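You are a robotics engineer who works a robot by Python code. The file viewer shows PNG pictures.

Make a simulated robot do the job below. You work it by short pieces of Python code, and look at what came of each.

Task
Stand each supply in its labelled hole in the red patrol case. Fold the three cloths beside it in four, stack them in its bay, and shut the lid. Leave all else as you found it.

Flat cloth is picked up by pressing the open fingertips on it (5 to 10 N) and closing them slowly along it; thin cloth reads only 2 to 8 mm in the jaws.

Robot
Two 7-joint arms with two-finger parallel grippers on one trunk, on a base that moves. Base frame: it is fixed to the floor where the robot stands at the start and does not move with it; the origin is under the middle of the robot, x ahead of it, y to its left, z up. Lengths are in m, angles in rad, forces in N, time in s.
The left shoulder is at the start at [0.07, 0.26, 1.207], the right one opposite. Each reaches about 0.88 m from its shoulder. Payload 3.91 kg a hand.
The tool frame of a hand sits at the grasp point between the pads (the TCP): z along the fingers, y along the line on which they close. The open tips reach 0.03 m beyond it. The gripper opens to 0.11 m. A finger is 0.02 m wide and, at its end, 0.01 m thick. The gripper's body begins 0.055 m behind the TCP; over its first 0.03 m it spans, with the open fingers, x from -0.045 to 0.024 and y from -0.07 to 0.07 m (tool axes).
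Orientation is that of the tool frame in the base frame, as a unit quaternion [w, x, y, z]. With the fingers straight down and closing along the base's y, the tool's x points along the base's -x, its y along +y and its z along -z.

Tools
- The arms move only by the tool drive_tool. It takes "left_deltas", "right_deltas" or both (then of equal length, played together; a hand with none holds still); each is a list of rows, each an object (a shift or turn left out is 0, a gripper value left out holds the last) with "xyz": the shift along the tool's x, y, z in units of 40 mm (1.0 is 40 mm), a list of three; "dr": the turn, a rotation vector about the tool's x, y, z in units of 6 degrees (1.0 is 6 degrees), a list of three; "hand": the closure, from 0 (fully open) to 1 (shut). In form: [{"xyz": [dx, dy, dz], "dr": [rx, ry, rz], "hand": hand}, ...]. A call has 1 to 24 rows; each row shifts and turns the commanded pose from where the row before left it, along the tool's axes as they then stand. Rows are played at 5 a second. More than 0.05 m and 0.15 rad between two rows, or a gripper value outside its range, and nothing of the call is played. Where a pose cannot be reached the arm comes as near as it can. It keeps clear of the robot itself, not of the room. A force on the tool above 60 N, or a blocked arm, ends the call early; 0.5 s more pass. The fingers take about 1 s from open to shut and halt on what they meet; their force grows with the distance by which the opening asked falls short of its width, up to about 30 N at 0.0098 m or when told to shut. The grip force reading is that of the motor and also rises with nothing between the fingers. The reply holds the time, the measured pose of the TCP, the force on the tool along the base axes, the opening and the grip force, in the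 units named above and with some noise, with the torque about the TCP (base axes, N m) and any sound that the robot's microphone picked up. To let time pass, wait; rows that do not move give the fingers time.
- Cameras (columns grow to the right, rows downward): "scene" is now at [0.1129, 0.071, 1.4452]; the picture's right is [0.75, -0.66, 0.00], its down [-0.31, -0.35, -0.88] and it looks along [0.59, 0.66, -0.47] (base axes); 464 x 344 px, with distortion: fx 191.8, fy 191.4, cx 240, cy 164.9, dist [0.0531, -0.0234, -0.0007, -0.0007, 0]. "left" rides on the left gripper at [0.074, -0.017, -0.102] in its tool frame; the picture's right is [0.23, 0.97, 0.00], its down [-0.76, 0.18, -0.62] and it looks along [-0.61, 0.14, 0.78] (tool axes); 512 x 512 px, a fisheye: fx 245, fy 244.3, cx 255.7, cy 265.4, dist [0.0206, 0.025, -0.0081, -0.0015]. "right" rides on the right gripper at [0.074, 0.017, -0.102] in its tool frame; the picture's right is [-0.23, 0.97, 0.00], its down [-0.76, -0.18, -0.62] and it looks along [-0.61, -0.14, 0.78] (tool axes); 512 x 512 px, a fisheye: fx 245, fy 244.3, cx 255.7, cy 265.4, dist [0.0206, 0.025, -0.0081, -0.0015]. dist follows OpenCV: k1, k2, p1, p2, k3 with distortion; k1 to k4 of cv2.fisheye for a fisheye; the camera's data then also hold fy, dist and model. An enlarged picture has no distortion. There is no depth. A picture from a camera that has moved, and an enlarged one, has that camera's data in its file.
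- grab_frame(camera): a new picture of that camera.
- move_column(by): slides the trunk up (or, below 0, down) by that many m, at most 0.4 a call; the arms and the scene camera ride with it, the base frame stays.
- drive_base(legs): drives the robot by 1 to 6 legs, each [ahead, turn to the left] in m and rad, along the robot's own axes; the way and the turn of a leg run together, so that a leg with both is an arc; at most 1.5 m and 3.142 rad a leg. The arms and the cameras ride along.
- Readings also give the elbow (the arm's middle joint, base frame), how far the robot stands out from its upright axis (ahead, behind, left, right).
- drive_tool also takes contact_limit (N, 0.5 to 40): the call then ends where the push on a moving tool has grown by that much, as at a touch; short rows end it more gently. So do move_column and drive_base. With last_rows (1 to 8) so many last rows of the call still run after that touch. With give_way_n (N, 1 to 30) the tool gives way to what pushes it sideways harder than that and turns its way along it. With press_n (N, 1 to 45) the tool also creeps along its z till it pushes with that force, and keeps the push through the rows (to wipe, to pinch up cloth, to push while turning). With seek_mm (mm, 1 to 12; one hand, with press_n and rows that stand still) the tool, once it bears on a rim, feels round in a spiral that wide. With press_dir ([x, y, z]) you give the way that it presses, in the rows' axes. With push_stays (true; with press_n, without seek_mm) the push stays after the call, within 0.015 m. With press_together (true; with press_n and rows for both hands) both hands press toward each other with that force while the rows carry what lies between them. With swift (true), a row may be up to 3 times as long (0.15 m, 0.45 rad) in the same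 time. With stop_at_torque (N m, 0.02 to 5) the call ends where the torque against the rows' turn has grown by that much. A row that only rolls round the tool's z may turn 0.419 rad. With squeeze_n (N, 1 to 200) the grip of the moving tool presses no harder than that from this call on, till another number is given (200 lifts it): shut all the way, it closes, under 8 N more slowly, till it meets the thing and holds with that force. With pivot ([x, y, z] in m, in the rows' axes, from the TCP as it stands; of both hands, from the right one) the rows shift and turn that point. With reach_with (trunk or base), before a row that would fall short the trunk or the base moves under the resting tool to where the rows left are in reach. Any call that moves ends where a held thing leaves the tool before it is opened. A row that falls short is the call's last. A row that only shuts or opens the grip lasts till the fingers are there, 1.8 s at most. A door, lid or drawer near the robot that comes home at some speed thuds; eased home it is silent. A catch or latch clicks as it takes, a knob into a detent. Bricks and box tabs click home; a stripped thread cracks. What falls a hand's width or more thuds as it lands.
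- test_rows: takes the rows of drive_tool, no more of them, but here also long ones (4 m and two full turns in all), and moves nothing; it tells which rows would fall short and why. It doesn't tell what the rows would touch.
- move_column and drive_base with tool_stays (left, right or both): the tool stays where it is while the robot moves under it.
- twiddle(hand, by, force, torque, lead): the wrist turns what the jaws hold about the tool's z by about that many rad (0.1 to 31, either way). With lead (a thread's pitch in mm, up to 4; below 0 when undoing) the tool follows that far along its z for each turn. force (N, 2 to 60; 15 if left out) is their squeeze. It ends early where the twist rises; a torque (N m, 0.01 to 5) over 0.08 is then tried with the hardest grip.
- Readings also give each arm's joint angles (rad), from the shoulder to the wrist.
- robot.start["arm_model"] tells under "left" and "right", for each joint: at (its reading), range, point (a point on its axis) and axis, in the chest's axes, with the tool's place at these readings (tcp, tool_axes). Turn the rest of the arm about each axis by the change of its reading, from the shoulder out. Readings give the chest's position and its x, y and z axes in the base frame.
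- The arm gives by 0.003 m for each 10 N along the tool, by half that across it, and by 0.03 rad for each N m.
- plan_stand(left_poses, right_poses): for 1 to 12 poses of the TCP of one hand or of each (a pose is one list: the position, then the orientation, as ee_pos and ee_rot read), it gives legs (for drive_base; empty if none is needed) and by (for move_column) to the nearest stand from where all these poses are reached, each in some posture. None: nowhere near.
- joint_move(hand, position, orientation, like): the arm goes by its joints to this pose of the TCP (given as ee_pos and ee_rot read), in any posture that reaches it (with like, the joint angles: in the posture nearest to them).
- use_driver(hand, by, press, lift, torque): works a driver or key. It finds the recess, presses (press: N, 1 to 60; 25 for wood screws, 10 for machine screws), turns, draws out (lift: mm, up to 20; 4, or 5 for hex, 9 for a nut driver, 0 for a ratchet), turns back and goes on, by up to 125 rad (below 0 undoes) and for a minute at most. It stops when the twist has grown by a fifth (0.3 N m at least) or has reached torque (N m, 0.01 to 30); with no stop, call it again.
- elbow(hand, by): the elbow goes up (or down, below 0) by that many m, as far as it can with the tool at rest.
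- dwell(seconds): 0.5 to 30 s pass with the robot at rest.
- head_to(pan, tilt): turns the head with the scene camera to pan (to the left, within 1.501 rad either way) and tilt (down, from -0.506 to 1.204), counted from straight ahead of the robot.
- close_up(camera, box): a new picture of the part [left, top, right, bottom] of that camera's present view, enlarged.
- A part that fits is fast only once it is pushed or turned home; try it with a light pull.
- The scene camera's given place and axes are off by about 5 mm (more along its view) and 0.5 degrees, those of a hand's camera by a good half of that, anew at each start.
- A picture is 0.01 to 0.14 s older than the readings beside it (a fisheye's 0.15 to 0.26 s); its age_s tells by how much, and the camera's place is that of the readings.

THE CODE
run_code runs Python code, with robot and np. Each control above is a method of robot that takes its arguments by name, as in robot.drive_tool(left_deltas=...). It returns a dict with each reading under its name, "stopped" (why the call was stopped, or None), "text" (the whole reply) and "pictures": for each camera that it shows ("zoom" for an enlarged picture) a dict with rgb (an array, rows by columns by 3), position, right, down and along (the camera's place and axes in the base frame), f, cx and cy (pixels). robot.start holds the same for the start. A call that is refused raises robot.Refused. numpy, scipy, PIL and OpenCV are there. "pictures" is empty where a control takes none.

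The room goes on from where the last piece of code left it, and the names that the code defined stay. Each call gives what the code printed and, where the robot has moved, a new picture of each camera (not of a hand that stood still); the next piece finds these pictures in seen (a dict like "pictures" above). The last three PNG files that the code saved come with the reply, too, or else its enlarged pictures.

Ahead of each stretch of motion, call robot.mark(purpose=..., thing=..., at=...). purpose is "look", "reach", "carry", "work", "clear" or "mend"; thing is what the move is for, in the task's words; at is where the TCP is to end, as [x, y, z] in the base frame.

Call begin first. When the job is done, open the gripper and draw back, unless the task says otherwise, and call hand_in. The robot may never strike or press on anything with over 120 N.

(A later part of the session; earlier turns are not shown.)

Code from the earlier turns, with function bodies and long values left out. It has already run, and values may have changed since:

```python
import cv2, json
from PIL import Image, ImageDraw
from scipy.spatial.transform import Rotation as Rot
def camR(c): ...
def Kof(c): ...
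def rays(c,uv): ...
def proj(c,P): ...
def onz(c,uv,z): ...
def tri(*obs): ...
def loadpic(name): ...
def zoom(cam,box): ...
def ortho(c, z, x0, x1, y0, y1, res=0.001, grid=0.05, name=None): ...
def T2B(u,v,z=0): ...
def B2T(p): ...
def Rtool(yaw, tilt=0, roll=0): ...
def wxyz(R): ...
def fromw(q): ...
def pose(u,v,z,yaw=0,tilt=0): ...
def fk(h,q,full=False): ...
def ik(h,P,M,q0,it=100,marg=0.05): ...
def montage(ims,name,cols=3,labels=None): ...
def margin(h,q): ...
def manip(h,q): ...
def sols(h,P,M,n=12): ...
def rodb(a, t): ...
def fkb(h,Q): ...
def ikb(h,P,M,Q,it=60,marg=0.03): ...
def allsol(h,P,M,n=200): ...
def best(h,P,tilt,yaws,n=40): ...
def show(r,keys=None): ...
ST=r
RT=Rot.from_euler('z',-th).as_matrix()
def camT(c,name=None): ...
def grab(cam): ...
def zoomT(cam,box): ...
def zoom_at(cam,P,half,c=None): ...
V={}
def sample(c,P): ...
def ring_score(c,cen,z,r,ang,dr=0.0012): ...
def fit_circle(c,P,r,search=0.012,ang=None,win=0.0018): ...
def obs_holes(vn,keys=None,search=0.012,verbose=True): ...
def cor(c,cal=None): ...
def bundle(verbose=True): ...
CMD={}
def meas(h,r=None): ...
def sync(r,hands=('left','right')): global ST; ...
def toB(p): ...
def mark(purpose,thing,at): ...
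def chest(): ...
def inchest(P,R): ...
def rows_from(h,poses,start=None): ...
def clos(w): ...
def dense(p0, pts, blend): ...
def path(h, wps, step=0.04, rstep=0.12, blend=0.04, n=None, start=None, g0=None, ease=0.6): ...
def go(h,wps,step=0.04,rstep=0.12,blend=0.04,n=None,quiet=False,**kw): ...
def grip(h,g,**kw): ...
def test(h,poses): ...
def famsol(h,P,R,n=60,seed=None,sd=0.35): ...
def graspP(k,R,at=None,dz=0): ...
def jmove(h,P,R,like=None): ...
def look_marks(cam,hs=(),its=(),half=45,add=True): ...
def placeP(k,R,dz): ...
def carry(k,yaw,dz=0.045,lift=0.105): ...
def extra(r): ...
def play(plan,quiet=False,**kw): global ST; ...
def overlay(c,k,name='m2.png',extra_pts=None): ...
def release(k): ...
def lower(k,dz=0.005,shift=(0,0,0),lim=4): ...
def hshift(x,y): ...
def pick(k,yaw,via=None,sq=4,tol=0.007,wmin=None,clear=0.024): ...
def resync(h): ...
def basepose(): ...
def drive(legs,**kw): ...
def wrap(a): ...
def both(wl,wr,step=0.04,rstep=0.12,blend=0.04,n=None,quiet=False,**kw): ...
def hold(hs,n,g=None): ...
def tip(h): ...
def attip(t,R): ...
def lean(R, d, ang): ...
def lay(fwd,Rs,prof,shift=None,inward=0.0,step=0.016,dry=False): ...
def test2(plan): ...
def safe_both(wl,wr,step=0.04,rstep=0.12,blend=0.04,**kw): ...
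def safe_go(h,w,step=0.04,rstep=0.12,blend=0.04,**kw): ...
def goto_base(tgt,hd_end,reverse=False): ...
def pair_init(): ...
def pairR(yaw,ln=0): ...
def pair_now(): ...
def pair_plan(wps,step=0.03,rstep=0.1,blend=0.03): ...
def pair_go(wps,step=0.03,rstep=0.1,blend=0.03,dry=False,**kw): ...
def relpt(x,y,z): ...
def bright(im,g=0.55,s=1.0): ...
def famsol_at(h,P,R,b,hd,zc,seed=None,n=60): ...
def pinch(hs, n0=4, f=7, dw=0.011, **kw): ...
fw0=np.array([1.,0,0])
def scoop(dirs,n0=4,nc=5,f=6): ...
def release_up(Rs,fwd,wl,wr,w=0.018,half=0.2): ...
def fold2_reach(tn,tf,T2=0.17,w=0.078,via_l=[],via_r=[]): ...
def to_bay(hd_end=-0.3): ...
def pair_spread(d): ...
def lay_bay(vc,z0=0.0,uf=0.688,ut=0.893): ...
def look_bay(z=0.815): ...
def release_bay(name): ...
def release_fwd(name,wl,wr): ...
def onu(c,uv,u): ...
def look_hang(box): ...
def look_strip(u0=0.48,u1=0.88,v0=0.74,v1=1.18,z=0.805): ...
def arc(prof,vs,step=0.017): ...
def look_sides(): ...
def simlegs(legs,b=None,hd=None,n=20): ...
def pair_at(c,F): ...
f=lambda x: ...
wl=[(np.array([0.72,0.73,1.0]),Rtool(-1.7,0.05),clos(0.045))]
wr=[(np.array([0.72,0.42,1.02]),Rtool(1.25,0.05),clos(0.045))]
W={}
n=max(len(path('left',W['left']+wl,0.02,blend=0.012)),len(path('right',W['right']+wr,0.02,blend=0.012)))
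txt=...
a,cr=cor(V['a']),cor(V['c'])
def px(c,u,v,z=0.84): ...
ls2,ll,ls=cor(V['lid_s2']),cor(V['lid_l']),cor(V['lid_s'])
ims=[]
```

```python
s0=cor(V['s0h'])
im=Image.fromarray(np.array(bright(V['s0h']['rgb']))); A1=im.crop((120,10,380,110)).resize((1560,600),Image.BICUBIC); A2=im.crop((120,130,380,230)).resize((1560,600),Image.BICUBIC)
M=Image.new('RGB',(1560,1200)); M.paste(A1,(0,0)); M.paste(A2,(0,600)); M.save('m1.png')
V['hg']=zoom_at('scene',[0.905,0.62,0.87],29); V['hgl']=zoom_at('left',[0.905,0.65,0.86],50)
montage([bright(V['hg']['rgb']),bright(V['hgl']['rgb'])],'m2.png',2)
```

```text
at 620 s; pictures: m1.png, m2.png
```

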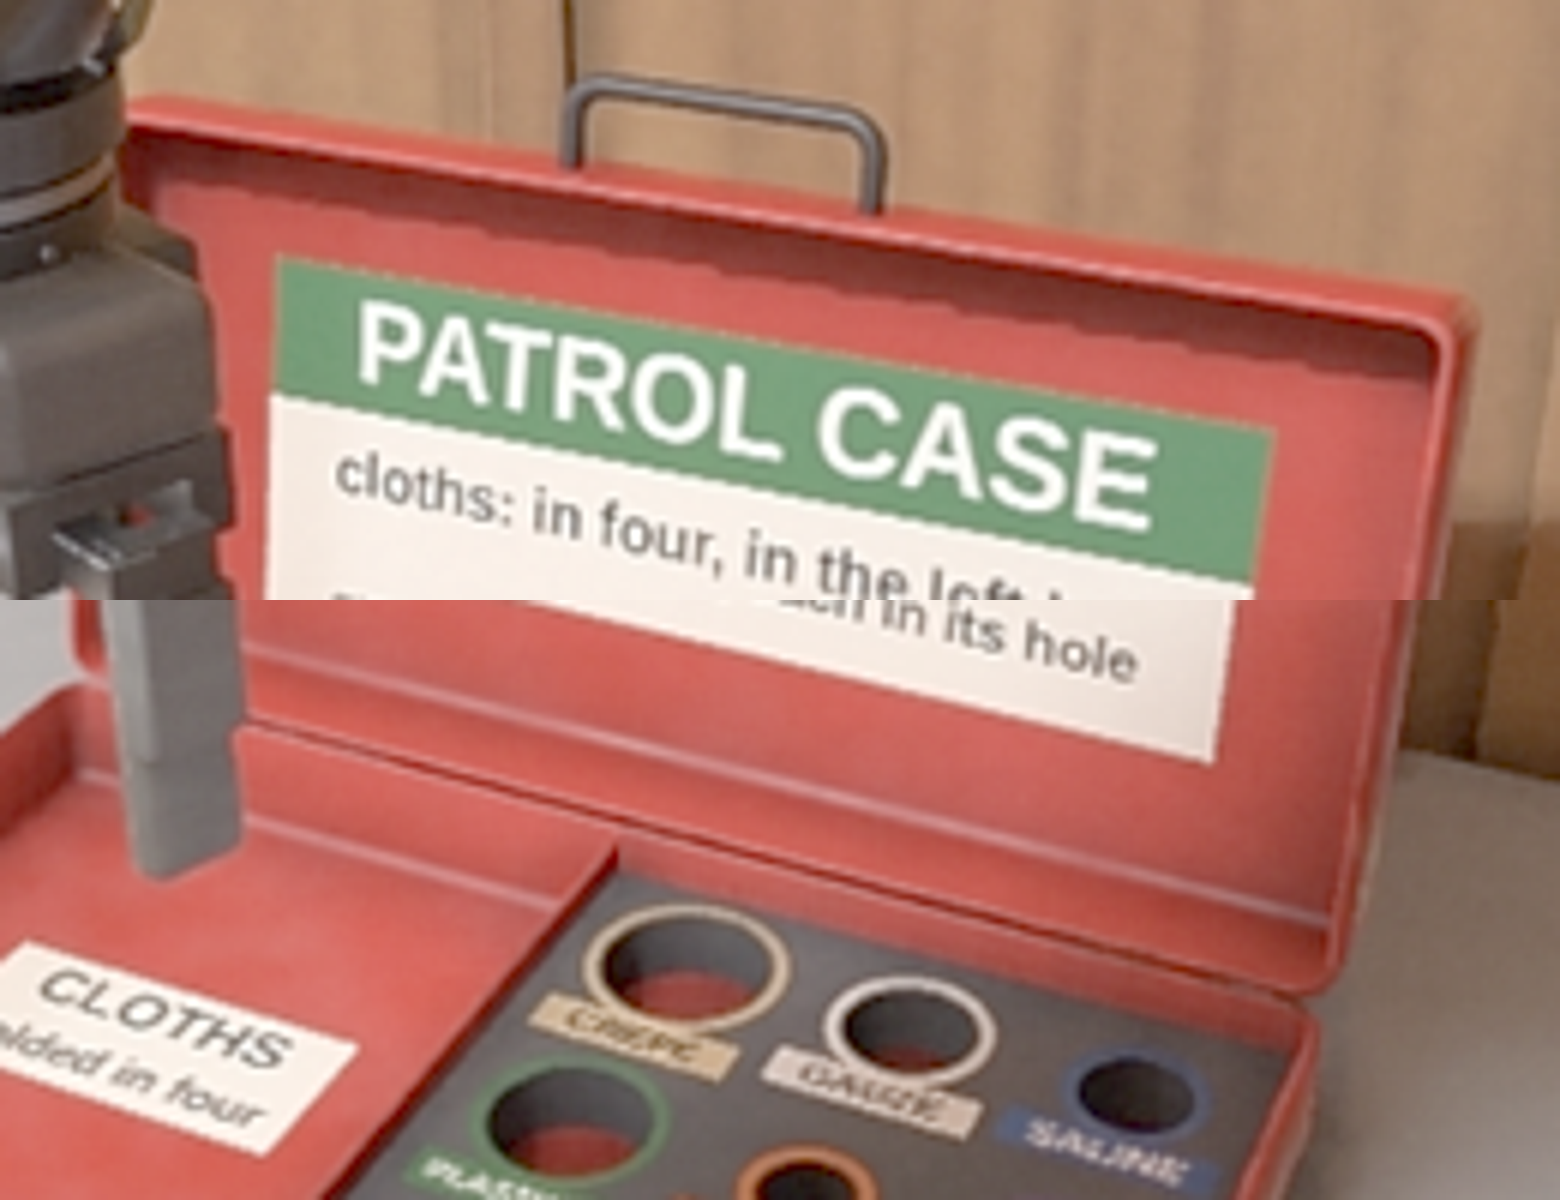

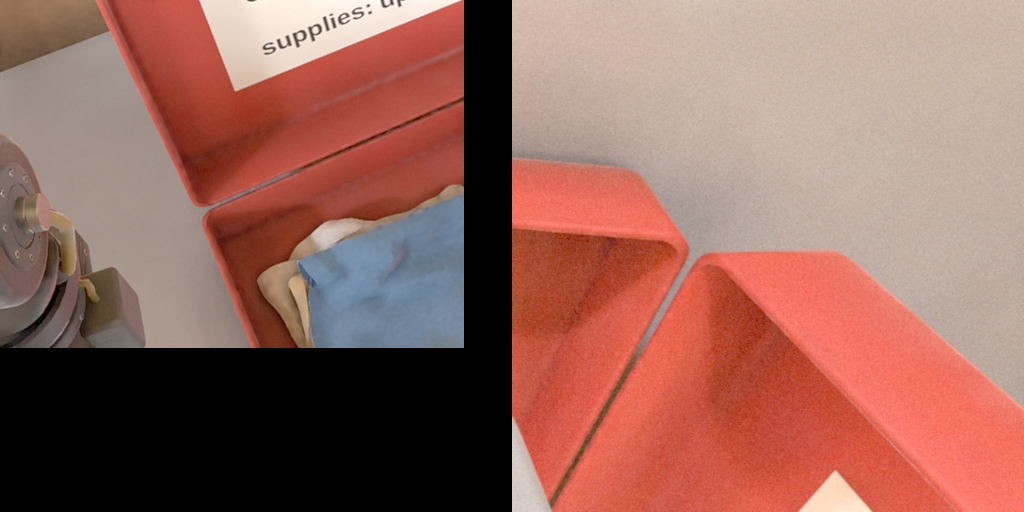

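```python
def q0(x,y): return [120+x/6-0.5,10+y/6-0.5]
print('bend L',tri((ls2,[160,201]),(s0,q0(582,92))),tri((ls2,[160,201]),(s0,q0(582,92)),(ll,[197,322])))
print('bend R',tri((ls2,[306,154]),(s0,q0(866,128))))
print('base L',tri((ls2,[158,242]),(s0,q0(572,166)))); print('base R',tri((ls2,[312,189]),(s0,q0(871,210))))
hg,hgl=cor(V['hg']),cor(V['hgl'])
print('case corner',tri((hg,[206,215]),(hgl,[173,243]))); print('lid corner',tri((hg,[200,201]),(hgl,[195,258])))
def onv(c,uv,v):
    d=rays(c,uv); t=(v-c['position'][1])/d[:,1]; return c['position']+d*t[:,None]
print('lid side rim',onv(hgl,[[215,268],[330,385],[450,503]],0.654)); print('lid side back',onv(hgl,[[325,254],[420,328],[508,400]],0.657)); print('case rim',onv(hgl,[[160,235],[80,228],[5,224]],0.654))
print('top',onv(ll,[[215,0],[330,150],[447,295]],0.654), onv(ll,[[268,0],[400,150],[508,262]],0.657))
```

```text
bend L (array([0.9652, 0.4546, 1.1457]), [0.0008, 0.0008]) (array([0.9646, 0.4544, 1.146 ]), [0.0009, 0.0008, 0.0003])
bend R (array([0.9665, 0.353 , 1.1457]), [0.0007, 0.0007])
base L (array([0.9645, 0.4596, 1.1178]), [0.0008, 0.0008])
base R (array([0.9648, 0.3499, 1.1186]), [0.0009, 0.0009])
case corner (array([0.8947, 0.6476, 0.8483]), [0.0003, 0.0003])
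lid corner (array([0.901 , 0.6474, 0.8566]), [0.0013, 0.0013])
lid side rim [[0.8968 0.654  0.8709]
 [0.9062 0.654  0.9235]
 [0.9146 0.654  0.9638]]
lid side back [[0.9371 0.657  0.8619]
 [0.9469 0.657  0.898 ]
 [0.9536 0.657  0.9276]]
case rim [[0.8852 0.654  0.8541]
 [0.8576 0.654  0.854 ]
 [0.8315 0.654  0.8554]]
top [[0.9453 0.654  0.9852]
 [0.9335 0.654  1.0722]
 [0.9301 0.654  1.1156]] [[0.9857 0.657  0.9844]
 [0.9689 0.657  1.0719]
 [0.9665 0.657  1.1074]]
at 620 s; pictures: none, as the robot has not moved
```

```python
HG=np.array([0.903,0.405,0.848]); BAR=np.array([0.966,0.405,1.150]); rB=np.linalg.norm(BAR-HG); a0=np.arctan2(BAR[2]-HG[2],-(BAR[0]-HG[0])); print(rB,np.degrees(a0))
def barat(a): return HG+rB*np.array([-np.cos(a),0,np.sin(a)])
def lidpose(a,t0=0.55,t1=1.05,depth=0.014,back=0.0):
    t=t0+(t1-t0)*(a0-a)/(a0-0.066); R=lean(Rtool(np.pi/2,0),fw0,t); d=R.apply([0,0,1])
    return attip(barat(a)+d*(depth-back),R),R
for t0,t1 in ((0.55,1.05),(0.7,0.9),(0.55,0.8)):
    print(t0,t1)
    for a in np.linspace(a0,0.066,6): 
        s,q=famsol('right',*lidpose(a,t0,t1)); print('  ',round(np.degrees(a)),round(s,2),None if q is None else np.round(q,2))
    pre=lidpose(a0,t0,t1,back=0.05)
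    ps=path('right',[(np.array([0.80,0.405,1.19]),lean(Rtool(1.5,0),fw0,0.4),None),(pre[0],pre[1],None)],0.05)+[lidpose(a,t0,t1)+(None,) for a in np.linspace(a0,0.066,14)]
    print(len(ps),test2({'right':ps}))
```

```text
0.30850121555676235 101.78344053275514
0.55 1.05
   102 0.56 [ 1.74  0.18 -1.99  1.31 -0.88 -0.16  0.88]
   82 0.54 [ 1.8   0.36 -2.01  1.88 -0.92 -0.51  1.17]
   63 0.25 [ 1.64  0.43 -1.94  2.27 -1.22 -0.92  1.5 ]
   43 0.07 [ 1.58  0.42 -2.48  2.41 -0.24 -1.45  0.89]
   23 0.26 [ 0.19  0.68 -1.52  2.25  1.2  -0.84 -1.49]
   4 0.48 [ 0.03  0.65 -1.45  1.85  0.99 -0.44 -1.16]
22 right hand would fall short: row 17, 18, 19, 20, 21, 22 (row 17: joint 3, 5 at its end (1 is at the shoulder); short by 0.04 m and 0.052 rad; another posture of the arm reaches the last pose; with reach_with the robot looks for a place from which the rows are in reach)
0.7 0.9
   102 0.63 [ 1.67  0.27 -1.89  1.44 -0.84 -0.41  0.84]
   82 0.49 [ 1.81  0.36 -2.07  1.94 -0.85 -0.63  1.18]
   63 0.23 [ 1.81  0.32 -2.24  2.28 -0.94 -0.96  1.53]
   43 0.06 [ 0.53  0.76 -1.26  2.41  0.04 -1.42 -0.46]
   23 0.22 [ 0.02  0.63 -1.2   2.28  0.98 -0.97 -1.54]
   4 0.5 [-0.17  0.59 -1.05  1.96  0.67 -0.6  -1.27]
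22 right hand would fall short: row 17, 18, 19, 20, 21, 22 (row 17: joint 3, 5 at its end (1 is at the shoulder); short by 0.033 m and 0.035 rad; another posture of the arm reaches the last pose; with reach_with the robot looks for a place from which the rows are in reach)
0.55 0.8
   102 0.56 [ 1.75  0.18 -2.    1.31 -0.88 -0.16  0.89]
   82 0.52 [ 1.81  0.35 -2.01  1.85 -0.95 -0.44  1.17]
   63 0.28 [ 1.69  0.42 -1.94  2.23 -1.18 -0.76  1.46]
   43 0.09 [ 1.71  0.09 -2.47  2.41 -1.13 -1.17  2.04]
   23 0.12 [-0.16  0.47 -0.82  2.31  0.68 -1.15 -1.6 ]
   4 0.41 [-0.22  0.55 -0.9   2.    0.53 -0.74 -1.29]
22 right hand would fall short: row 18, 19, 20, 21 (row 18: joint 3, 5 at its end (1 is at the shoulder); short by 0.022 m and 0.017 rad; another posture of the arm reaches the last pose; with reach_with the robot looks for a place from which the rows are in reach)
at 620 s; pictures: scene
```

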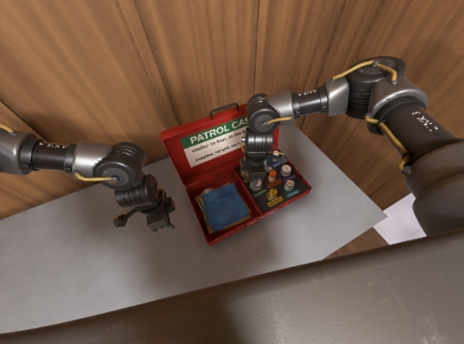

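```python
b,hd=basepose()
def track(h,poses,b,hd,zc,q0):
    A=Rot.from_euler('z',hd).as_matrix(); out=[]; q=np.array(q0)
    for P,R in poses:
        p=A.T@(np.asarray(P)-np.r_[b,zc]); M=A.T@R.as_matrix()
        Q,e,mg,sv,pts=ikb(h,p,M,q[None],40); q=Q[0]; out.append((round(float(min(mg[0],5*sv[0])),2) if e[0]<1e-3 else -1,np.round(q,2)))
    return out
for back in (0,0.06,0.1):
  for t0,t1 in ((0.55,0.45),(0.6,0.6),(0.7,0.7)):
    bb=b-back*np.array([np.cos(hd),np.sin(hd)])
    ps=[lidpose(a,t0,t1) for a in np.linspace(a0,0.066,9)]
    o=track('right',ps,bb,hd,1.408,[1.75,0.18,-2.0,1.31,-0.88,-0.16,0.89]); print(back,t0,t1,[x[0] for x in o],o[-3][1],o[-1][1])
for t0,t1 in ((0.55,0.45),(0.6,0.6),(0.5,0.3)):
    pre=lidpose(a0,t0,t1,back=0.05)
    ps=path('right',[(np.array([0.80,0.405,1.19]),lean(Rtool(1.5,0),fw0,0.4),None),(pre[0],pre[1],None)],0.05)+[lidpose(a,t0,t1)+(None,) for a in np.linspace(a0,0.066,14)]
    print(t0,t1,test2({'right':ps}))
```

```text
0 0.55 0.45 [0.56, 0.51, 0.44, 0.39, 0.23, 0.15, 0.17, 0.13, 0.16] [ 1.47  0.33 -2.24  2.34 -1.15 -1.02  1.67] [ 1.09  0.54 -2.27  2.06 -0.34 -1.14  0.68]
0 0.6 0.6 [0.56, 0.54, 0.47, 0.34, 0.18, 0.11, 0.06, -1, 0.03] [ 1.47  0.18 -2.41  2.37 -1.26 -1.23  2.  ] [ 1.    0.52 -2.53  2.04  0.74 -1.2  -0.15]
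0 0.7 0.7 [0.56, 0.57, 0.47, 0.29, 0.15, 0.05, 0.03, 0.03, -1] [ 1.46  0.38 -2.54  2.36 -0.3  -1.41  0.99] [ 1.07  0.1  -2.54  2.01 -1.44 -1.57  2.2 ]
0.06 0.55 0.45 [0.39, 0.56, 0.5, 0.46, 0.44, 0.34, 0.31, 0.26, 0.28] [ 1.48  0.47 -2.14  2.17 -0.94 -0.86  1.26] [ 1.15  0.53 -2.2   1.93 -0.45 -0.97  0.72]
0.06 0.6 0.6 [0.44, 0.58, 0.55, 0.51, 0.39, 0.29, 0.18, 0.15, 0.2] [ 1.43  0.5  -2.17  2.21 -0.82 -1.06  1.15] [ 1.11  0.55 -2.36  1.95  0.13 -1.09  0.31]
0.06 0.7 0.7 [0.52, 0.56, 0.56, 0.45, 0.31, 0.19, 0.09, 0.11, 0.05] [ 1.36  0.58 -2.19  2.22 -0.49 -1.2   0.81] [ 1.07  0.51 -2.51  1.93  0.63 -1.11 -0.02]
0.1 0.55 0.45 [0.15, 0.47, 0.49, 0.45, 0.44, 0.46, 0.38, 0.34, 0.36] [ 1.44  0.52 -2.03  2.05 -0.92 -0.77  1.09] [ 1.15  0.53 -2.11  1.83 -0.5  -0.86  0.67]
0.1 0.6 0.6 [0.25, 0.52, 0.58, 0.55, 0.49, 0.36, 0.27, 0.23, 0.29] [ 1.43  0.54 -2.12  2.1  -0.73 -0.94  0.99] [ 1.13  0.56 -2.25  1.86 -0.06 -0.99  0.4 ]
0.1 0.7 0.7 [0.37, 0.57, 0.57, 0.53, 0.39, 0.27, 0.18, 0.19, 0.17] [ 1.4   0.58 -2.18  2.12 -0.47 -1.07  0.77] [ 1.11  0.53 -2.4   1.86  0.33 -1.03  0.17]
0.55 0.45 every row is in reach
0.6 0.6 every row is in reach
0.5 0.3 every row is in reach
at 620 s; pictures: scene
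```

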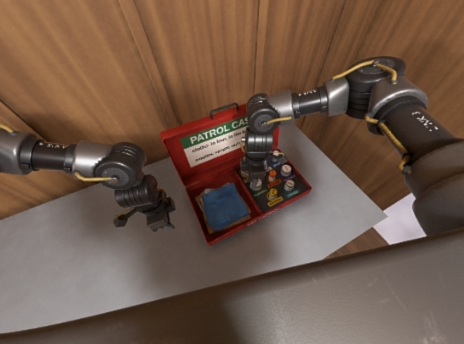

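```python
LP=lambda a,**k: lidpose(a,0.55,0.45,**k)
pre=LP(a0,back=0.045)
mark('reach','lid handle',LP(a0)[0])
ok=safe_both([(np.array([0.62,0.86,1.04]),Rtool(-1.6,0.05),clos(0.045))],[(np.array([0.79,0.41,1.17]),lean(Rtool(1.5,0),fw0,0.35),clos(0.035)),(pre[0]+[-0.035,0,0.008],pre[1],clos(0.028)),(pre[0],pre[1],None)],step=0.04,blend=0.04)
V['hr']=zoom_at('right',BAR,80); V['hs']=zoom_at('scene',BAR,29)
def dots(c,Ps):
    im=np.array(bright(c['rgb'])).copy()
    for uv in proj(cor(c),Ps): cv2.circle(im,(int(round(uv[0])),int(round(uv[1]))),4,(0,255,0),1)
    return im
Ps=[BAR+[0,d,0] for d in (-0.04,-0.02,0,0.02,0.04)]
montage([dots(V['hr'],Ps),dots(V['hs'],Ps)],'m1.png',2)
```

```text
NOT PLAYED: left hand would fall short: row 8, 9, 10 (row 8: joint 3, 4 at its end (1 is at the shoulder); short by 0.011 m and 0.0 rad; the last pose is in reach with the trunk moved by -0.4 m; with reach_with the robot looks for a place from which the rows are in reach)
at 620 s; pictures: scene, m1.png
```

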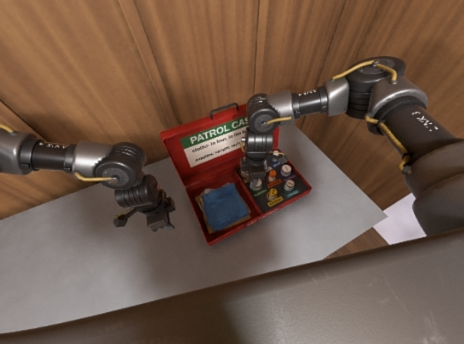

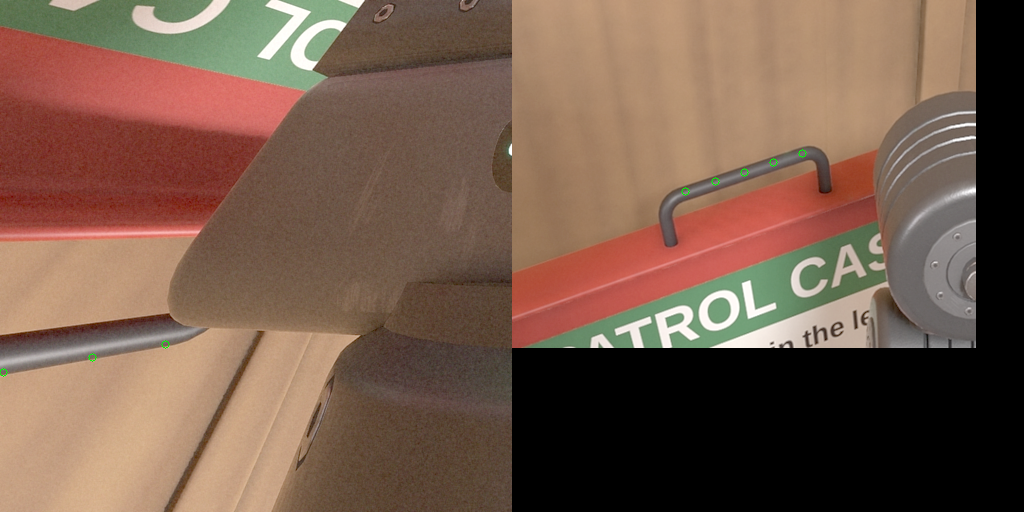

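```python
ok=safe_both([(np.array([0.72,0.84,1.02]),Rtool(-1.7,0.05),clos(0.045))],[(np.array([0.79,0.41,1.17]),lean(Rtool(1.5,0),fw0,0.35),clos(0.035)),(pre[0]+[-0.035,0,0.008],pre[1],clos(0.028)),(pre[0],pre[1],None)],step=0.04,blend=0.04)
V['hr']=zoom_at('right',BAR,110); V['hs']=zoom_at('scene',BAR,29)
montage([dots(V['hr'],Ps),dots(V['hs'],Ps)],'m1.png',2)
```

```text
left at [0.7205 0.8401 1.02  ] err [ 0.5  0.1 -0. ] 0.004 F [-0.3 -0.2 -0.6] open 0.0446 0.1 q [ 1.54  0.76 -2.12  2.27 -1.08 -0.37  1.55]
right at [0.9348 0.4054 1.2019] err [ 0.6  0.4 -0.1] 0.001 F [-1.4  0.2  0.9] open 0.0277 0.1 q [ 1.75  0.25 -1.83  1.43 -1.04 -0.23  0.9 ]
at 623 s; pictures: scene, right, left, m1.png
```

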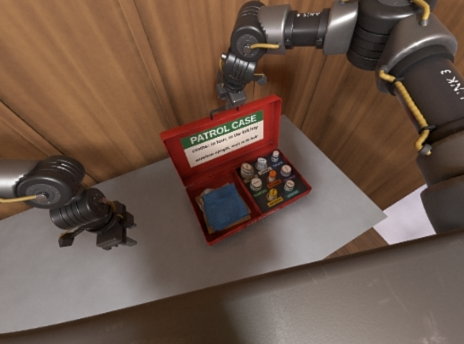

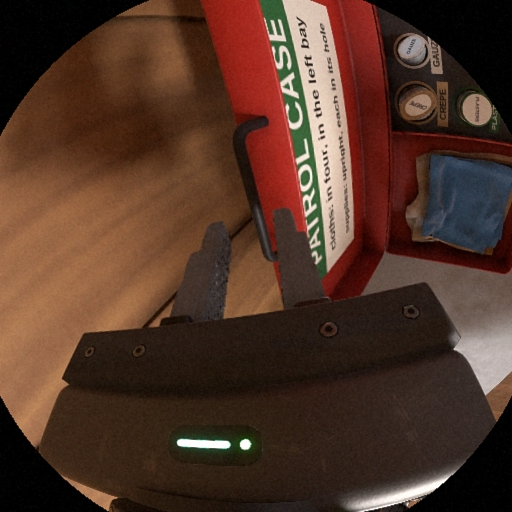

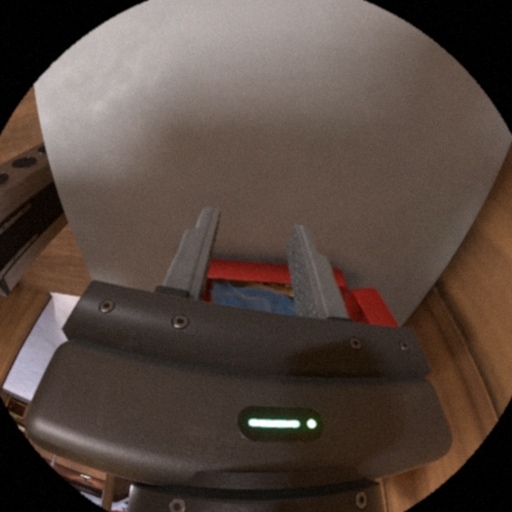

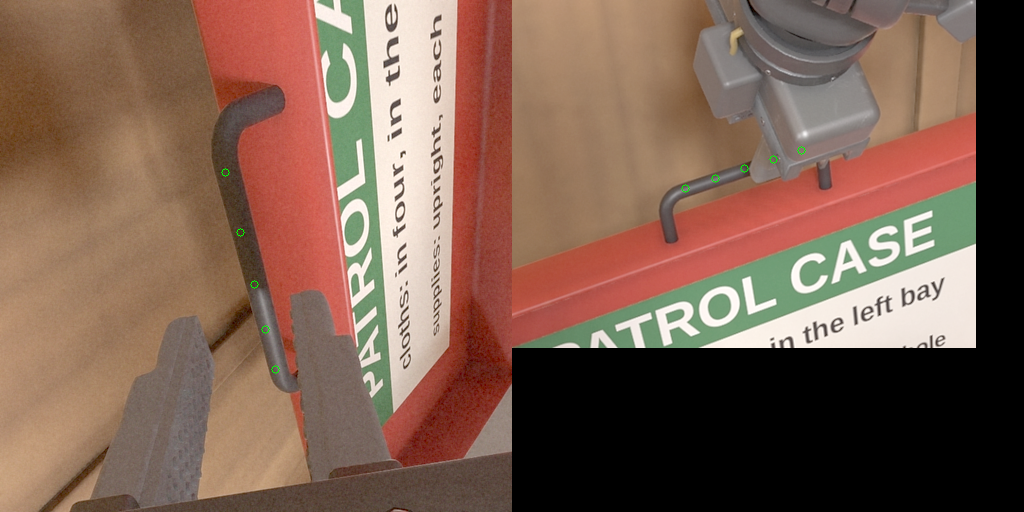

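```python
BAR=np.array([0.9655,0.405,1.1485]); rB=np.linalg.norm(BAR-HG); a0=np.arctan2(BAR[2]-HG[2],-(BAR[0]-HG[0]))
LP=lambda a,**k: lidpose(a,0.55,0.45,depth=0.015,**k)
p,R=LP(a0)
ok=go('right',[(p,R,None)],step=0.015,contact_limit=6)
if ok:
    grip('right',1.0,squeeze_n=14)
    if ST['right_opening']>0.003:
        mark('work','shut the lid',LP(0.066)[0])
        angs=a0-np.cumsum([0.03,0.06,0.085,0.09,0.09,0.06])
        play({'right':[LP(a)+(None,) for a in angs]})
        print(np.degrees(angs[-1]))
```

```text
right at [0.9586 0.4054 1.1611] err [ 0.9  0.4 -0.2] 0.001 F [-1.4  0.2  1.2] open 0.0277 0.2 q [ 1.67  0.2  -1.86  1.28 -0.96 -0.23  0.8 ]
right at [0.9581 0.4049 1.1602] err [ 0.4 -0.1 -1.1] 0.002 F [-2.5  0.4  1.2] open 0.0087 21.9 q [ 1.67  0.2  -1.86  1.28 -0.96 -0.23  0.8 ]
right at [0.8312 0.4041 1.1639] err [-0.3 -0.9  2.7] 0.008 F [-2.9 -1.   5.7] open 0.0089 15.1 q [ 1.73  0.38 -1.86  1.87 -1.11 -0.42  1.17]
77.97150402721898
at 628 s; pictures: scene, right
```

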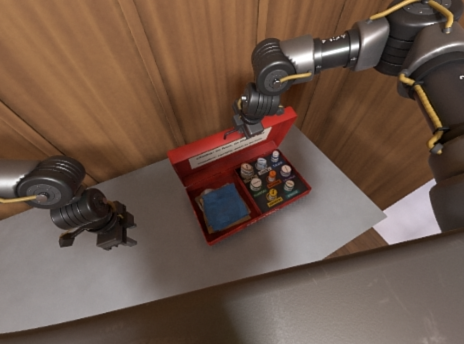

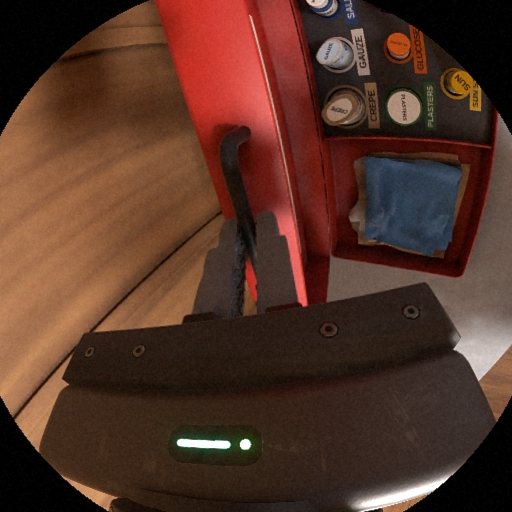

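```python
cur=barat(angs[-1]); HG=np.array([0.899,0.405,0.848]); rB=np.linalg.norm(BAR-HG)+0.0005; a0=np.arctan2(BAR[2]-HG[2],-(BAR[0]-HG[0])); ac=np.arctan2(cur[2]-HG[2],-(cur[0]-HG[0]))
def seg(a1,a2,n):
    w=np.ones(n); w[0]=0.6; w[-1]=0.6; return a1+(a2-a1)*np.cumsum(w)/w.sum()
ok=play({'right':[LP(a)+(None,) for a in seg(ac,0.75,8)]})
F=RT@np.array(ST['right_force'])-[-1.2,0.2,0.9]; print('radial',F@[-np.cos(0.75),0,np.sin(0.75)],'tang',F@[np.sin(0.75),0,np.cos(0.75)])
fr=F@[-np.cos(0.75),0,np.sin(0.75)]
if ok and abs(fr)<6:
    rB+=np.clip(fr,-5,5)*0.0003
    ok=play({'right':[LP(a)+(None,) for a in seg(0.75,0.22,8)]})
V['hs']=zoom_at('scene',[0.66,0.42,0.87],55); montage([bright(V['hs']['rgb']),bright(zoomT('right',[150,100,380,330])['rgb'])],'m1.png',2)
```

```text
right at [0.6667 0.4032 1.0712] err [ 0.3 -1.8 -0.2] 0.009 F [-1.5 -1.8  0.2] open 0.0089 15.1 q [ 1.62  0.36 -2.11  2.36 -1.21 -0.82  1.66]
radial -0.26428886152325 tang -0.7104802194728495
right at [0.5944 0.403  0.9282] err [ 2.8 -2.  -0.5] 0.011 F [ 2.8 -4.  -1. ] open 0.0087 15.5 q [ 1.16  0.52 -2.18  2.18 -0.74 -1.18  1.03]
at 633 s; pictures: scene, right, m1.png
```

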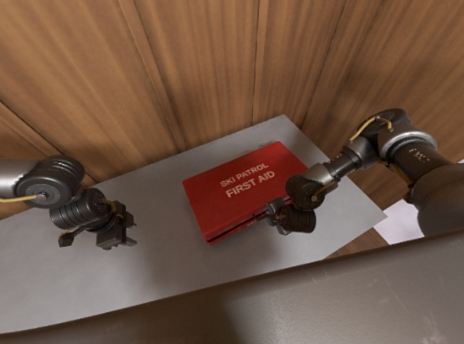

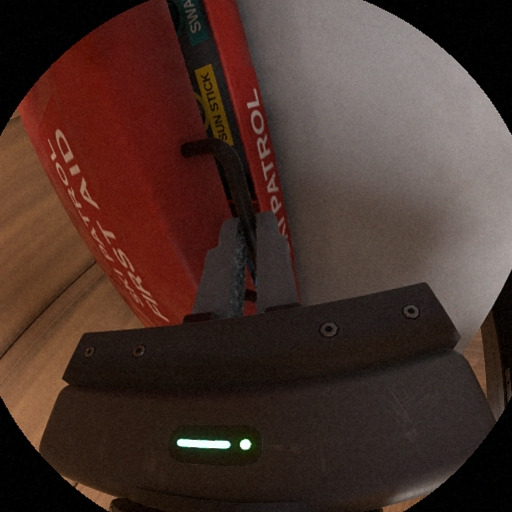

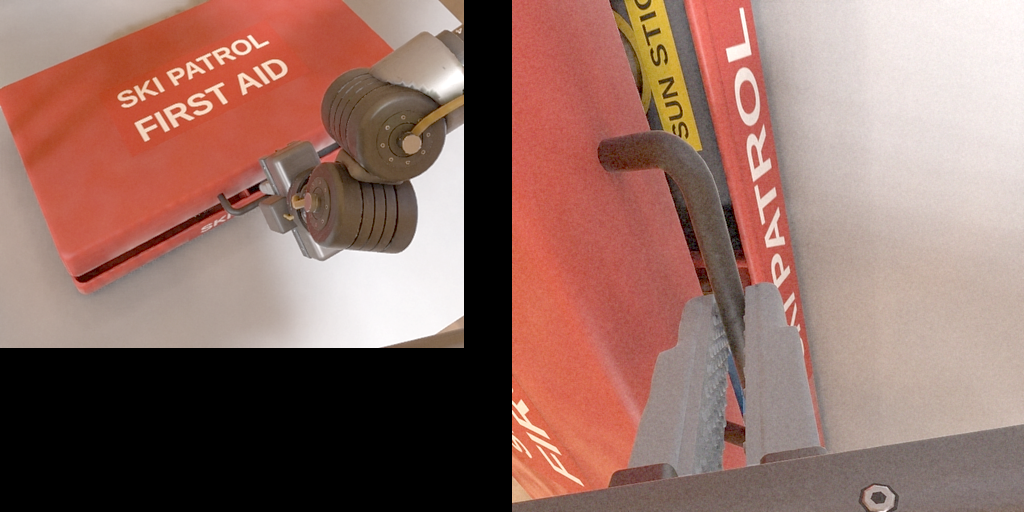

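```python
HG=HG+[0.002,-0.002,0]
ok=play({'right':[LP(a)+(None,) for a in (0.185,0.145,0.11,0.085,0.068,0.055,0.043,0.032)]},contact_limit=8)
print(ST['stopped'],extra(ST),tip('right')); print(ST['text'][:400])
V['hs']=zoom_at('scene',[0.66,0.5,0.85],45); montage([bright(V['hs']['rgb']),bright(zoomT('right',[150,60,380,290])['rgb'])],'m1.png',2)
```

```text
right at [0.5898 0.4027 0.8962] err [ 3.3 -0.3 24.8] 0.012 F [ 0.8  0.6 -8.7] open 0.0087 15.0 q [ 1.06  0.58 -2.16  2.09 -0.46 -1.15  0.69]
  >> ["stopped in row 4 (right hand): the force on the tool changed by as much as was asked; the commanded pose now lies on the row's line, as far along as the tool got"]
STOP stopped in row 4 (right hand): the force on the tool changed by as much as was asked; the commanded pose now lies on the row's line, as far along as the tool got
stopped in row 4 (right hand): the force on the tool changed by as much as was asked; the commanded pose now lies on the row's line, as far along as the tool got ["stopped in row 4 (right hand): the force on the tool changed by as much as was asked; the commanded pose now lies on the row's line, as far along as the tool got"] [0.6028 0.4025 0.8692]
time_s: 634.7
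left_ee_pos: [0.3434, 1.052, 1.02]
left_ee_rot: [0.02, 0.609, 0.793, -0.014]
left_force: [-0.2, -0.8, -0.8]
left_ft_torque: [0.11, -0.03, 0.0]
left_opening: 0.0446
left_finger_force: 0.1
left_joint angles: [1.541, 0.761, -2.115, 2.271, -1.079, -0.372, 1.555]
left_elbow: [0.319, 1.277, 1.385]
right_ee_pos: [0.39, 0.5982, 0.8962]
right_ee_rot: [-0.184, 0.813, -0.537, 0.127]
right_force
at 635 s; pictures: scene, right, m1.png
```

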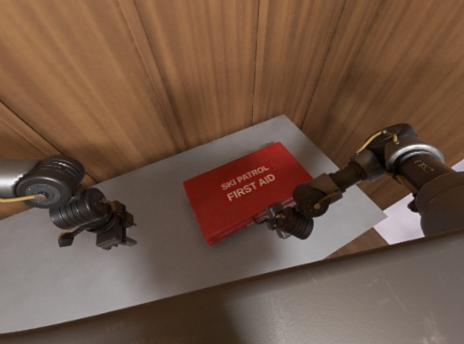

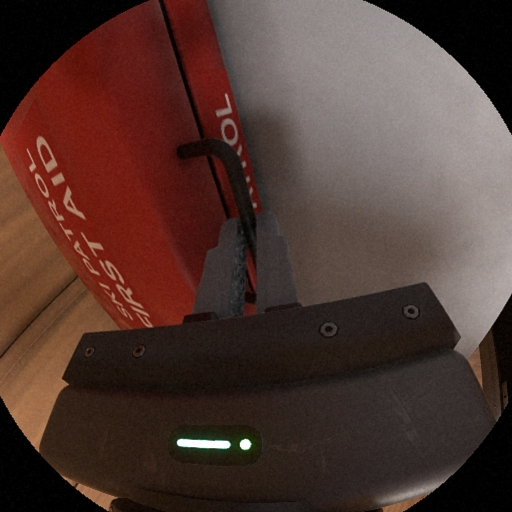

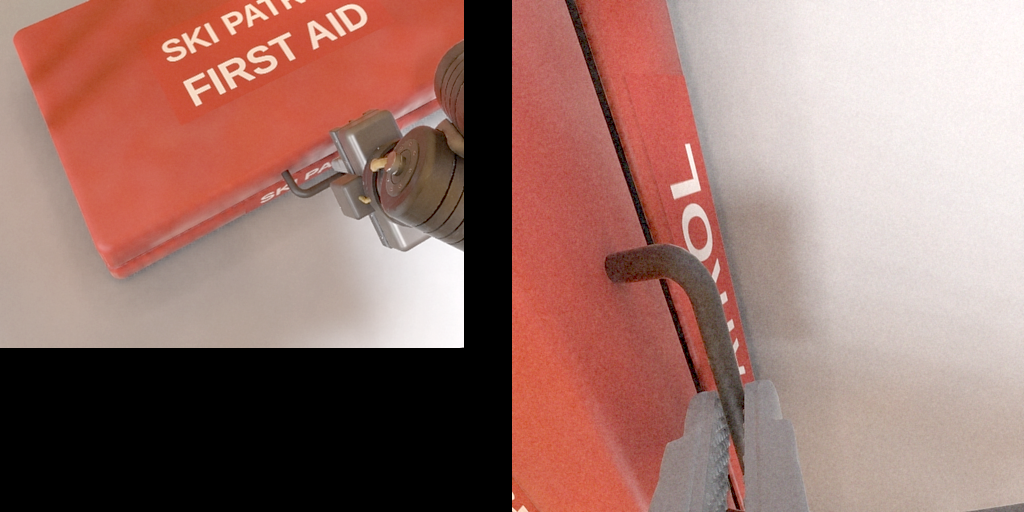

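```python
p,R=CMD['right']
ok=play({'right':[(p+[0,0,-d],R,None) for d in (0.003,0.006,0.009,0.012,0.015)]},contact_limit=17)
print(ST['stopped'],extra(ST),tip('right')); print([l for l in ST['text'].split('\n') if 'sound' in l or 'click' in l or 'thud' in l])
V['hs']=zoom_at('scene',[0.66,0.5,0.85],45); montage([bright(V['hs']['rgb']),bright(zoomT('right',[150,60,380,290])['rgb'])],'m1.png',2)
```

```text
right at [0.5891 0.4026 0.89  ] err [-0.7 -0.   8.8] 0.009 F [-1.4 -0.5 13.3] open 0.0087 14.8 q [ 1.03  0.59 -2.17  2.07 -0.34 -1.15  0.57]
  >> ['heard: click']
None ['heard: click'] [0.6024 0.4025 0.8631]
['heard: click']
at 636 s; pictures: scene, right, m1.png
```

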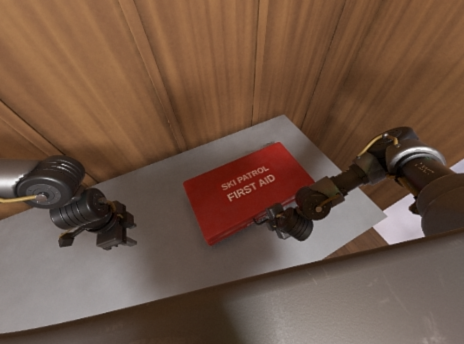

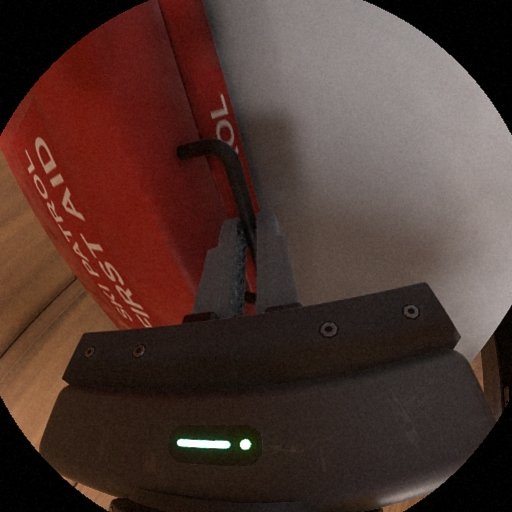

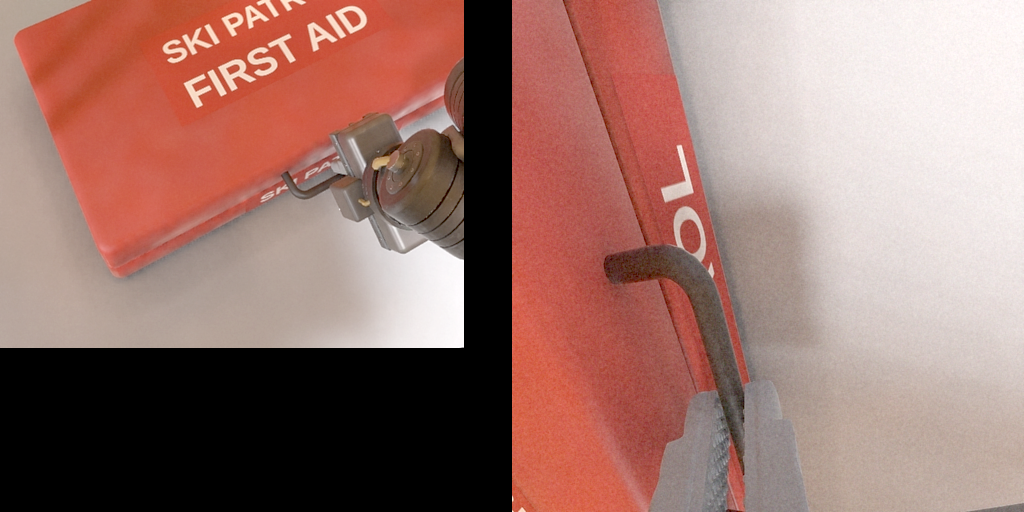

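```python
p,R=CMD['right']; d=R.apply([0,0,1])
end=np.array([0.60,0.30,1.06])
mark('clear','lid handle',end)
play({'right':[(p+[0,0,0.003],R,clos(0.02))]})
p,R=CMD['right']
print(safe_go('right',[(p-d*0.04+[0.003,0,0.005],lean(Rtool(np.pi/2,0),fw0,0.35),clos(0.024)),(end,Rtool(1.45,0.05),clos(0.07))],step=0.025,blend=0.025))
V['e1']=zoom_at('scene',[0.74,0.42,0.86],62); V['e2']=zoom_at('right',[0.64,0.40,0.86],130); V['e3']=zoom_at('left',[0.76,0.62,0.86],90)
montage([bright(V[k]['rgb']) for k in ('e2','e3','e1')],'m1.png',3)
```

```text
right at [0.5885 0.4022 0.8875] err [-0.6 -0.4 -5.5] 0.012 F [-1.4 -0.2  1.1] open 0.0198 0.0 q [ 1.03  0.6  -2.17  2.06 -0.36 -1.15  0.59]
right at [0.5997 0.299  1.0544] err [-0.3 -1.  -5.6] 0.011 F [-0.8  0.4  0.2] open 0.0697 0.0 q [ 1.53  0.8  -1.9   2.22 -1.24 -0.22  1.23]
True
at 639 s; pictures: scene, right, m1.png
```

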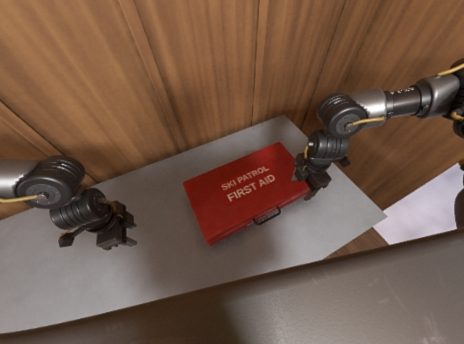

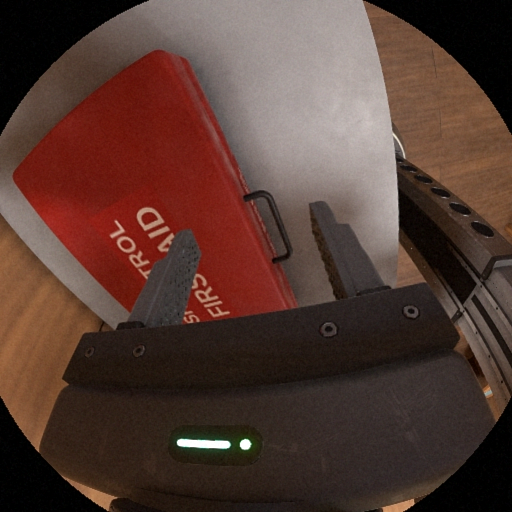

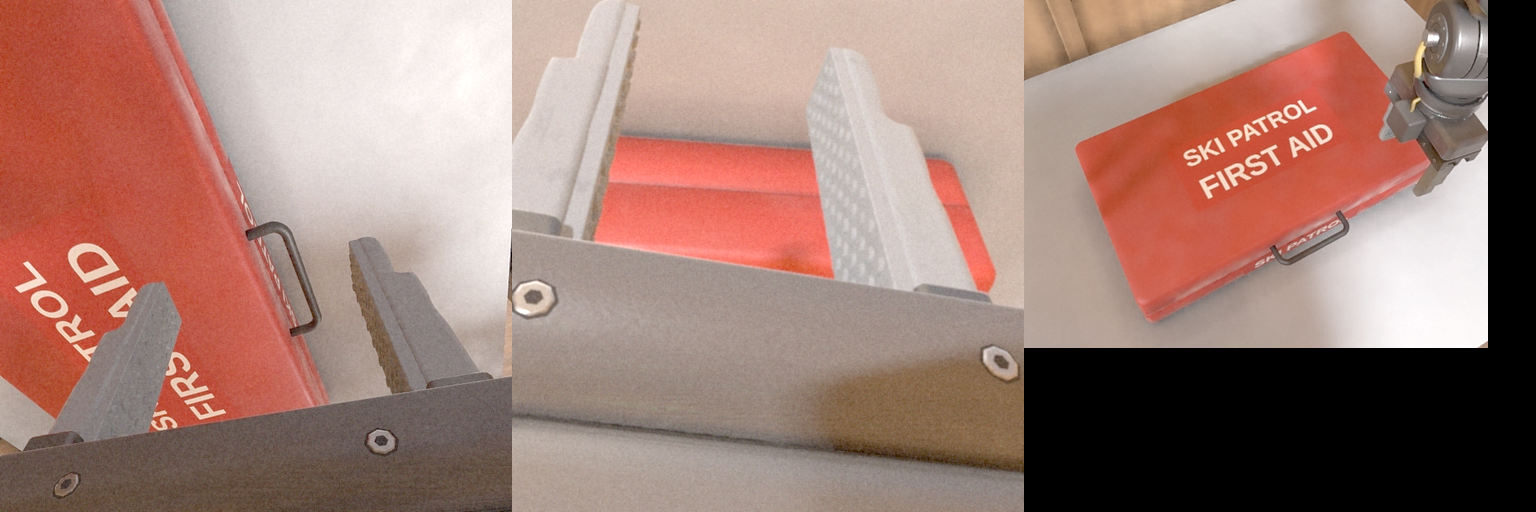

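Request:
hand_in()

```text
Handed in.
```

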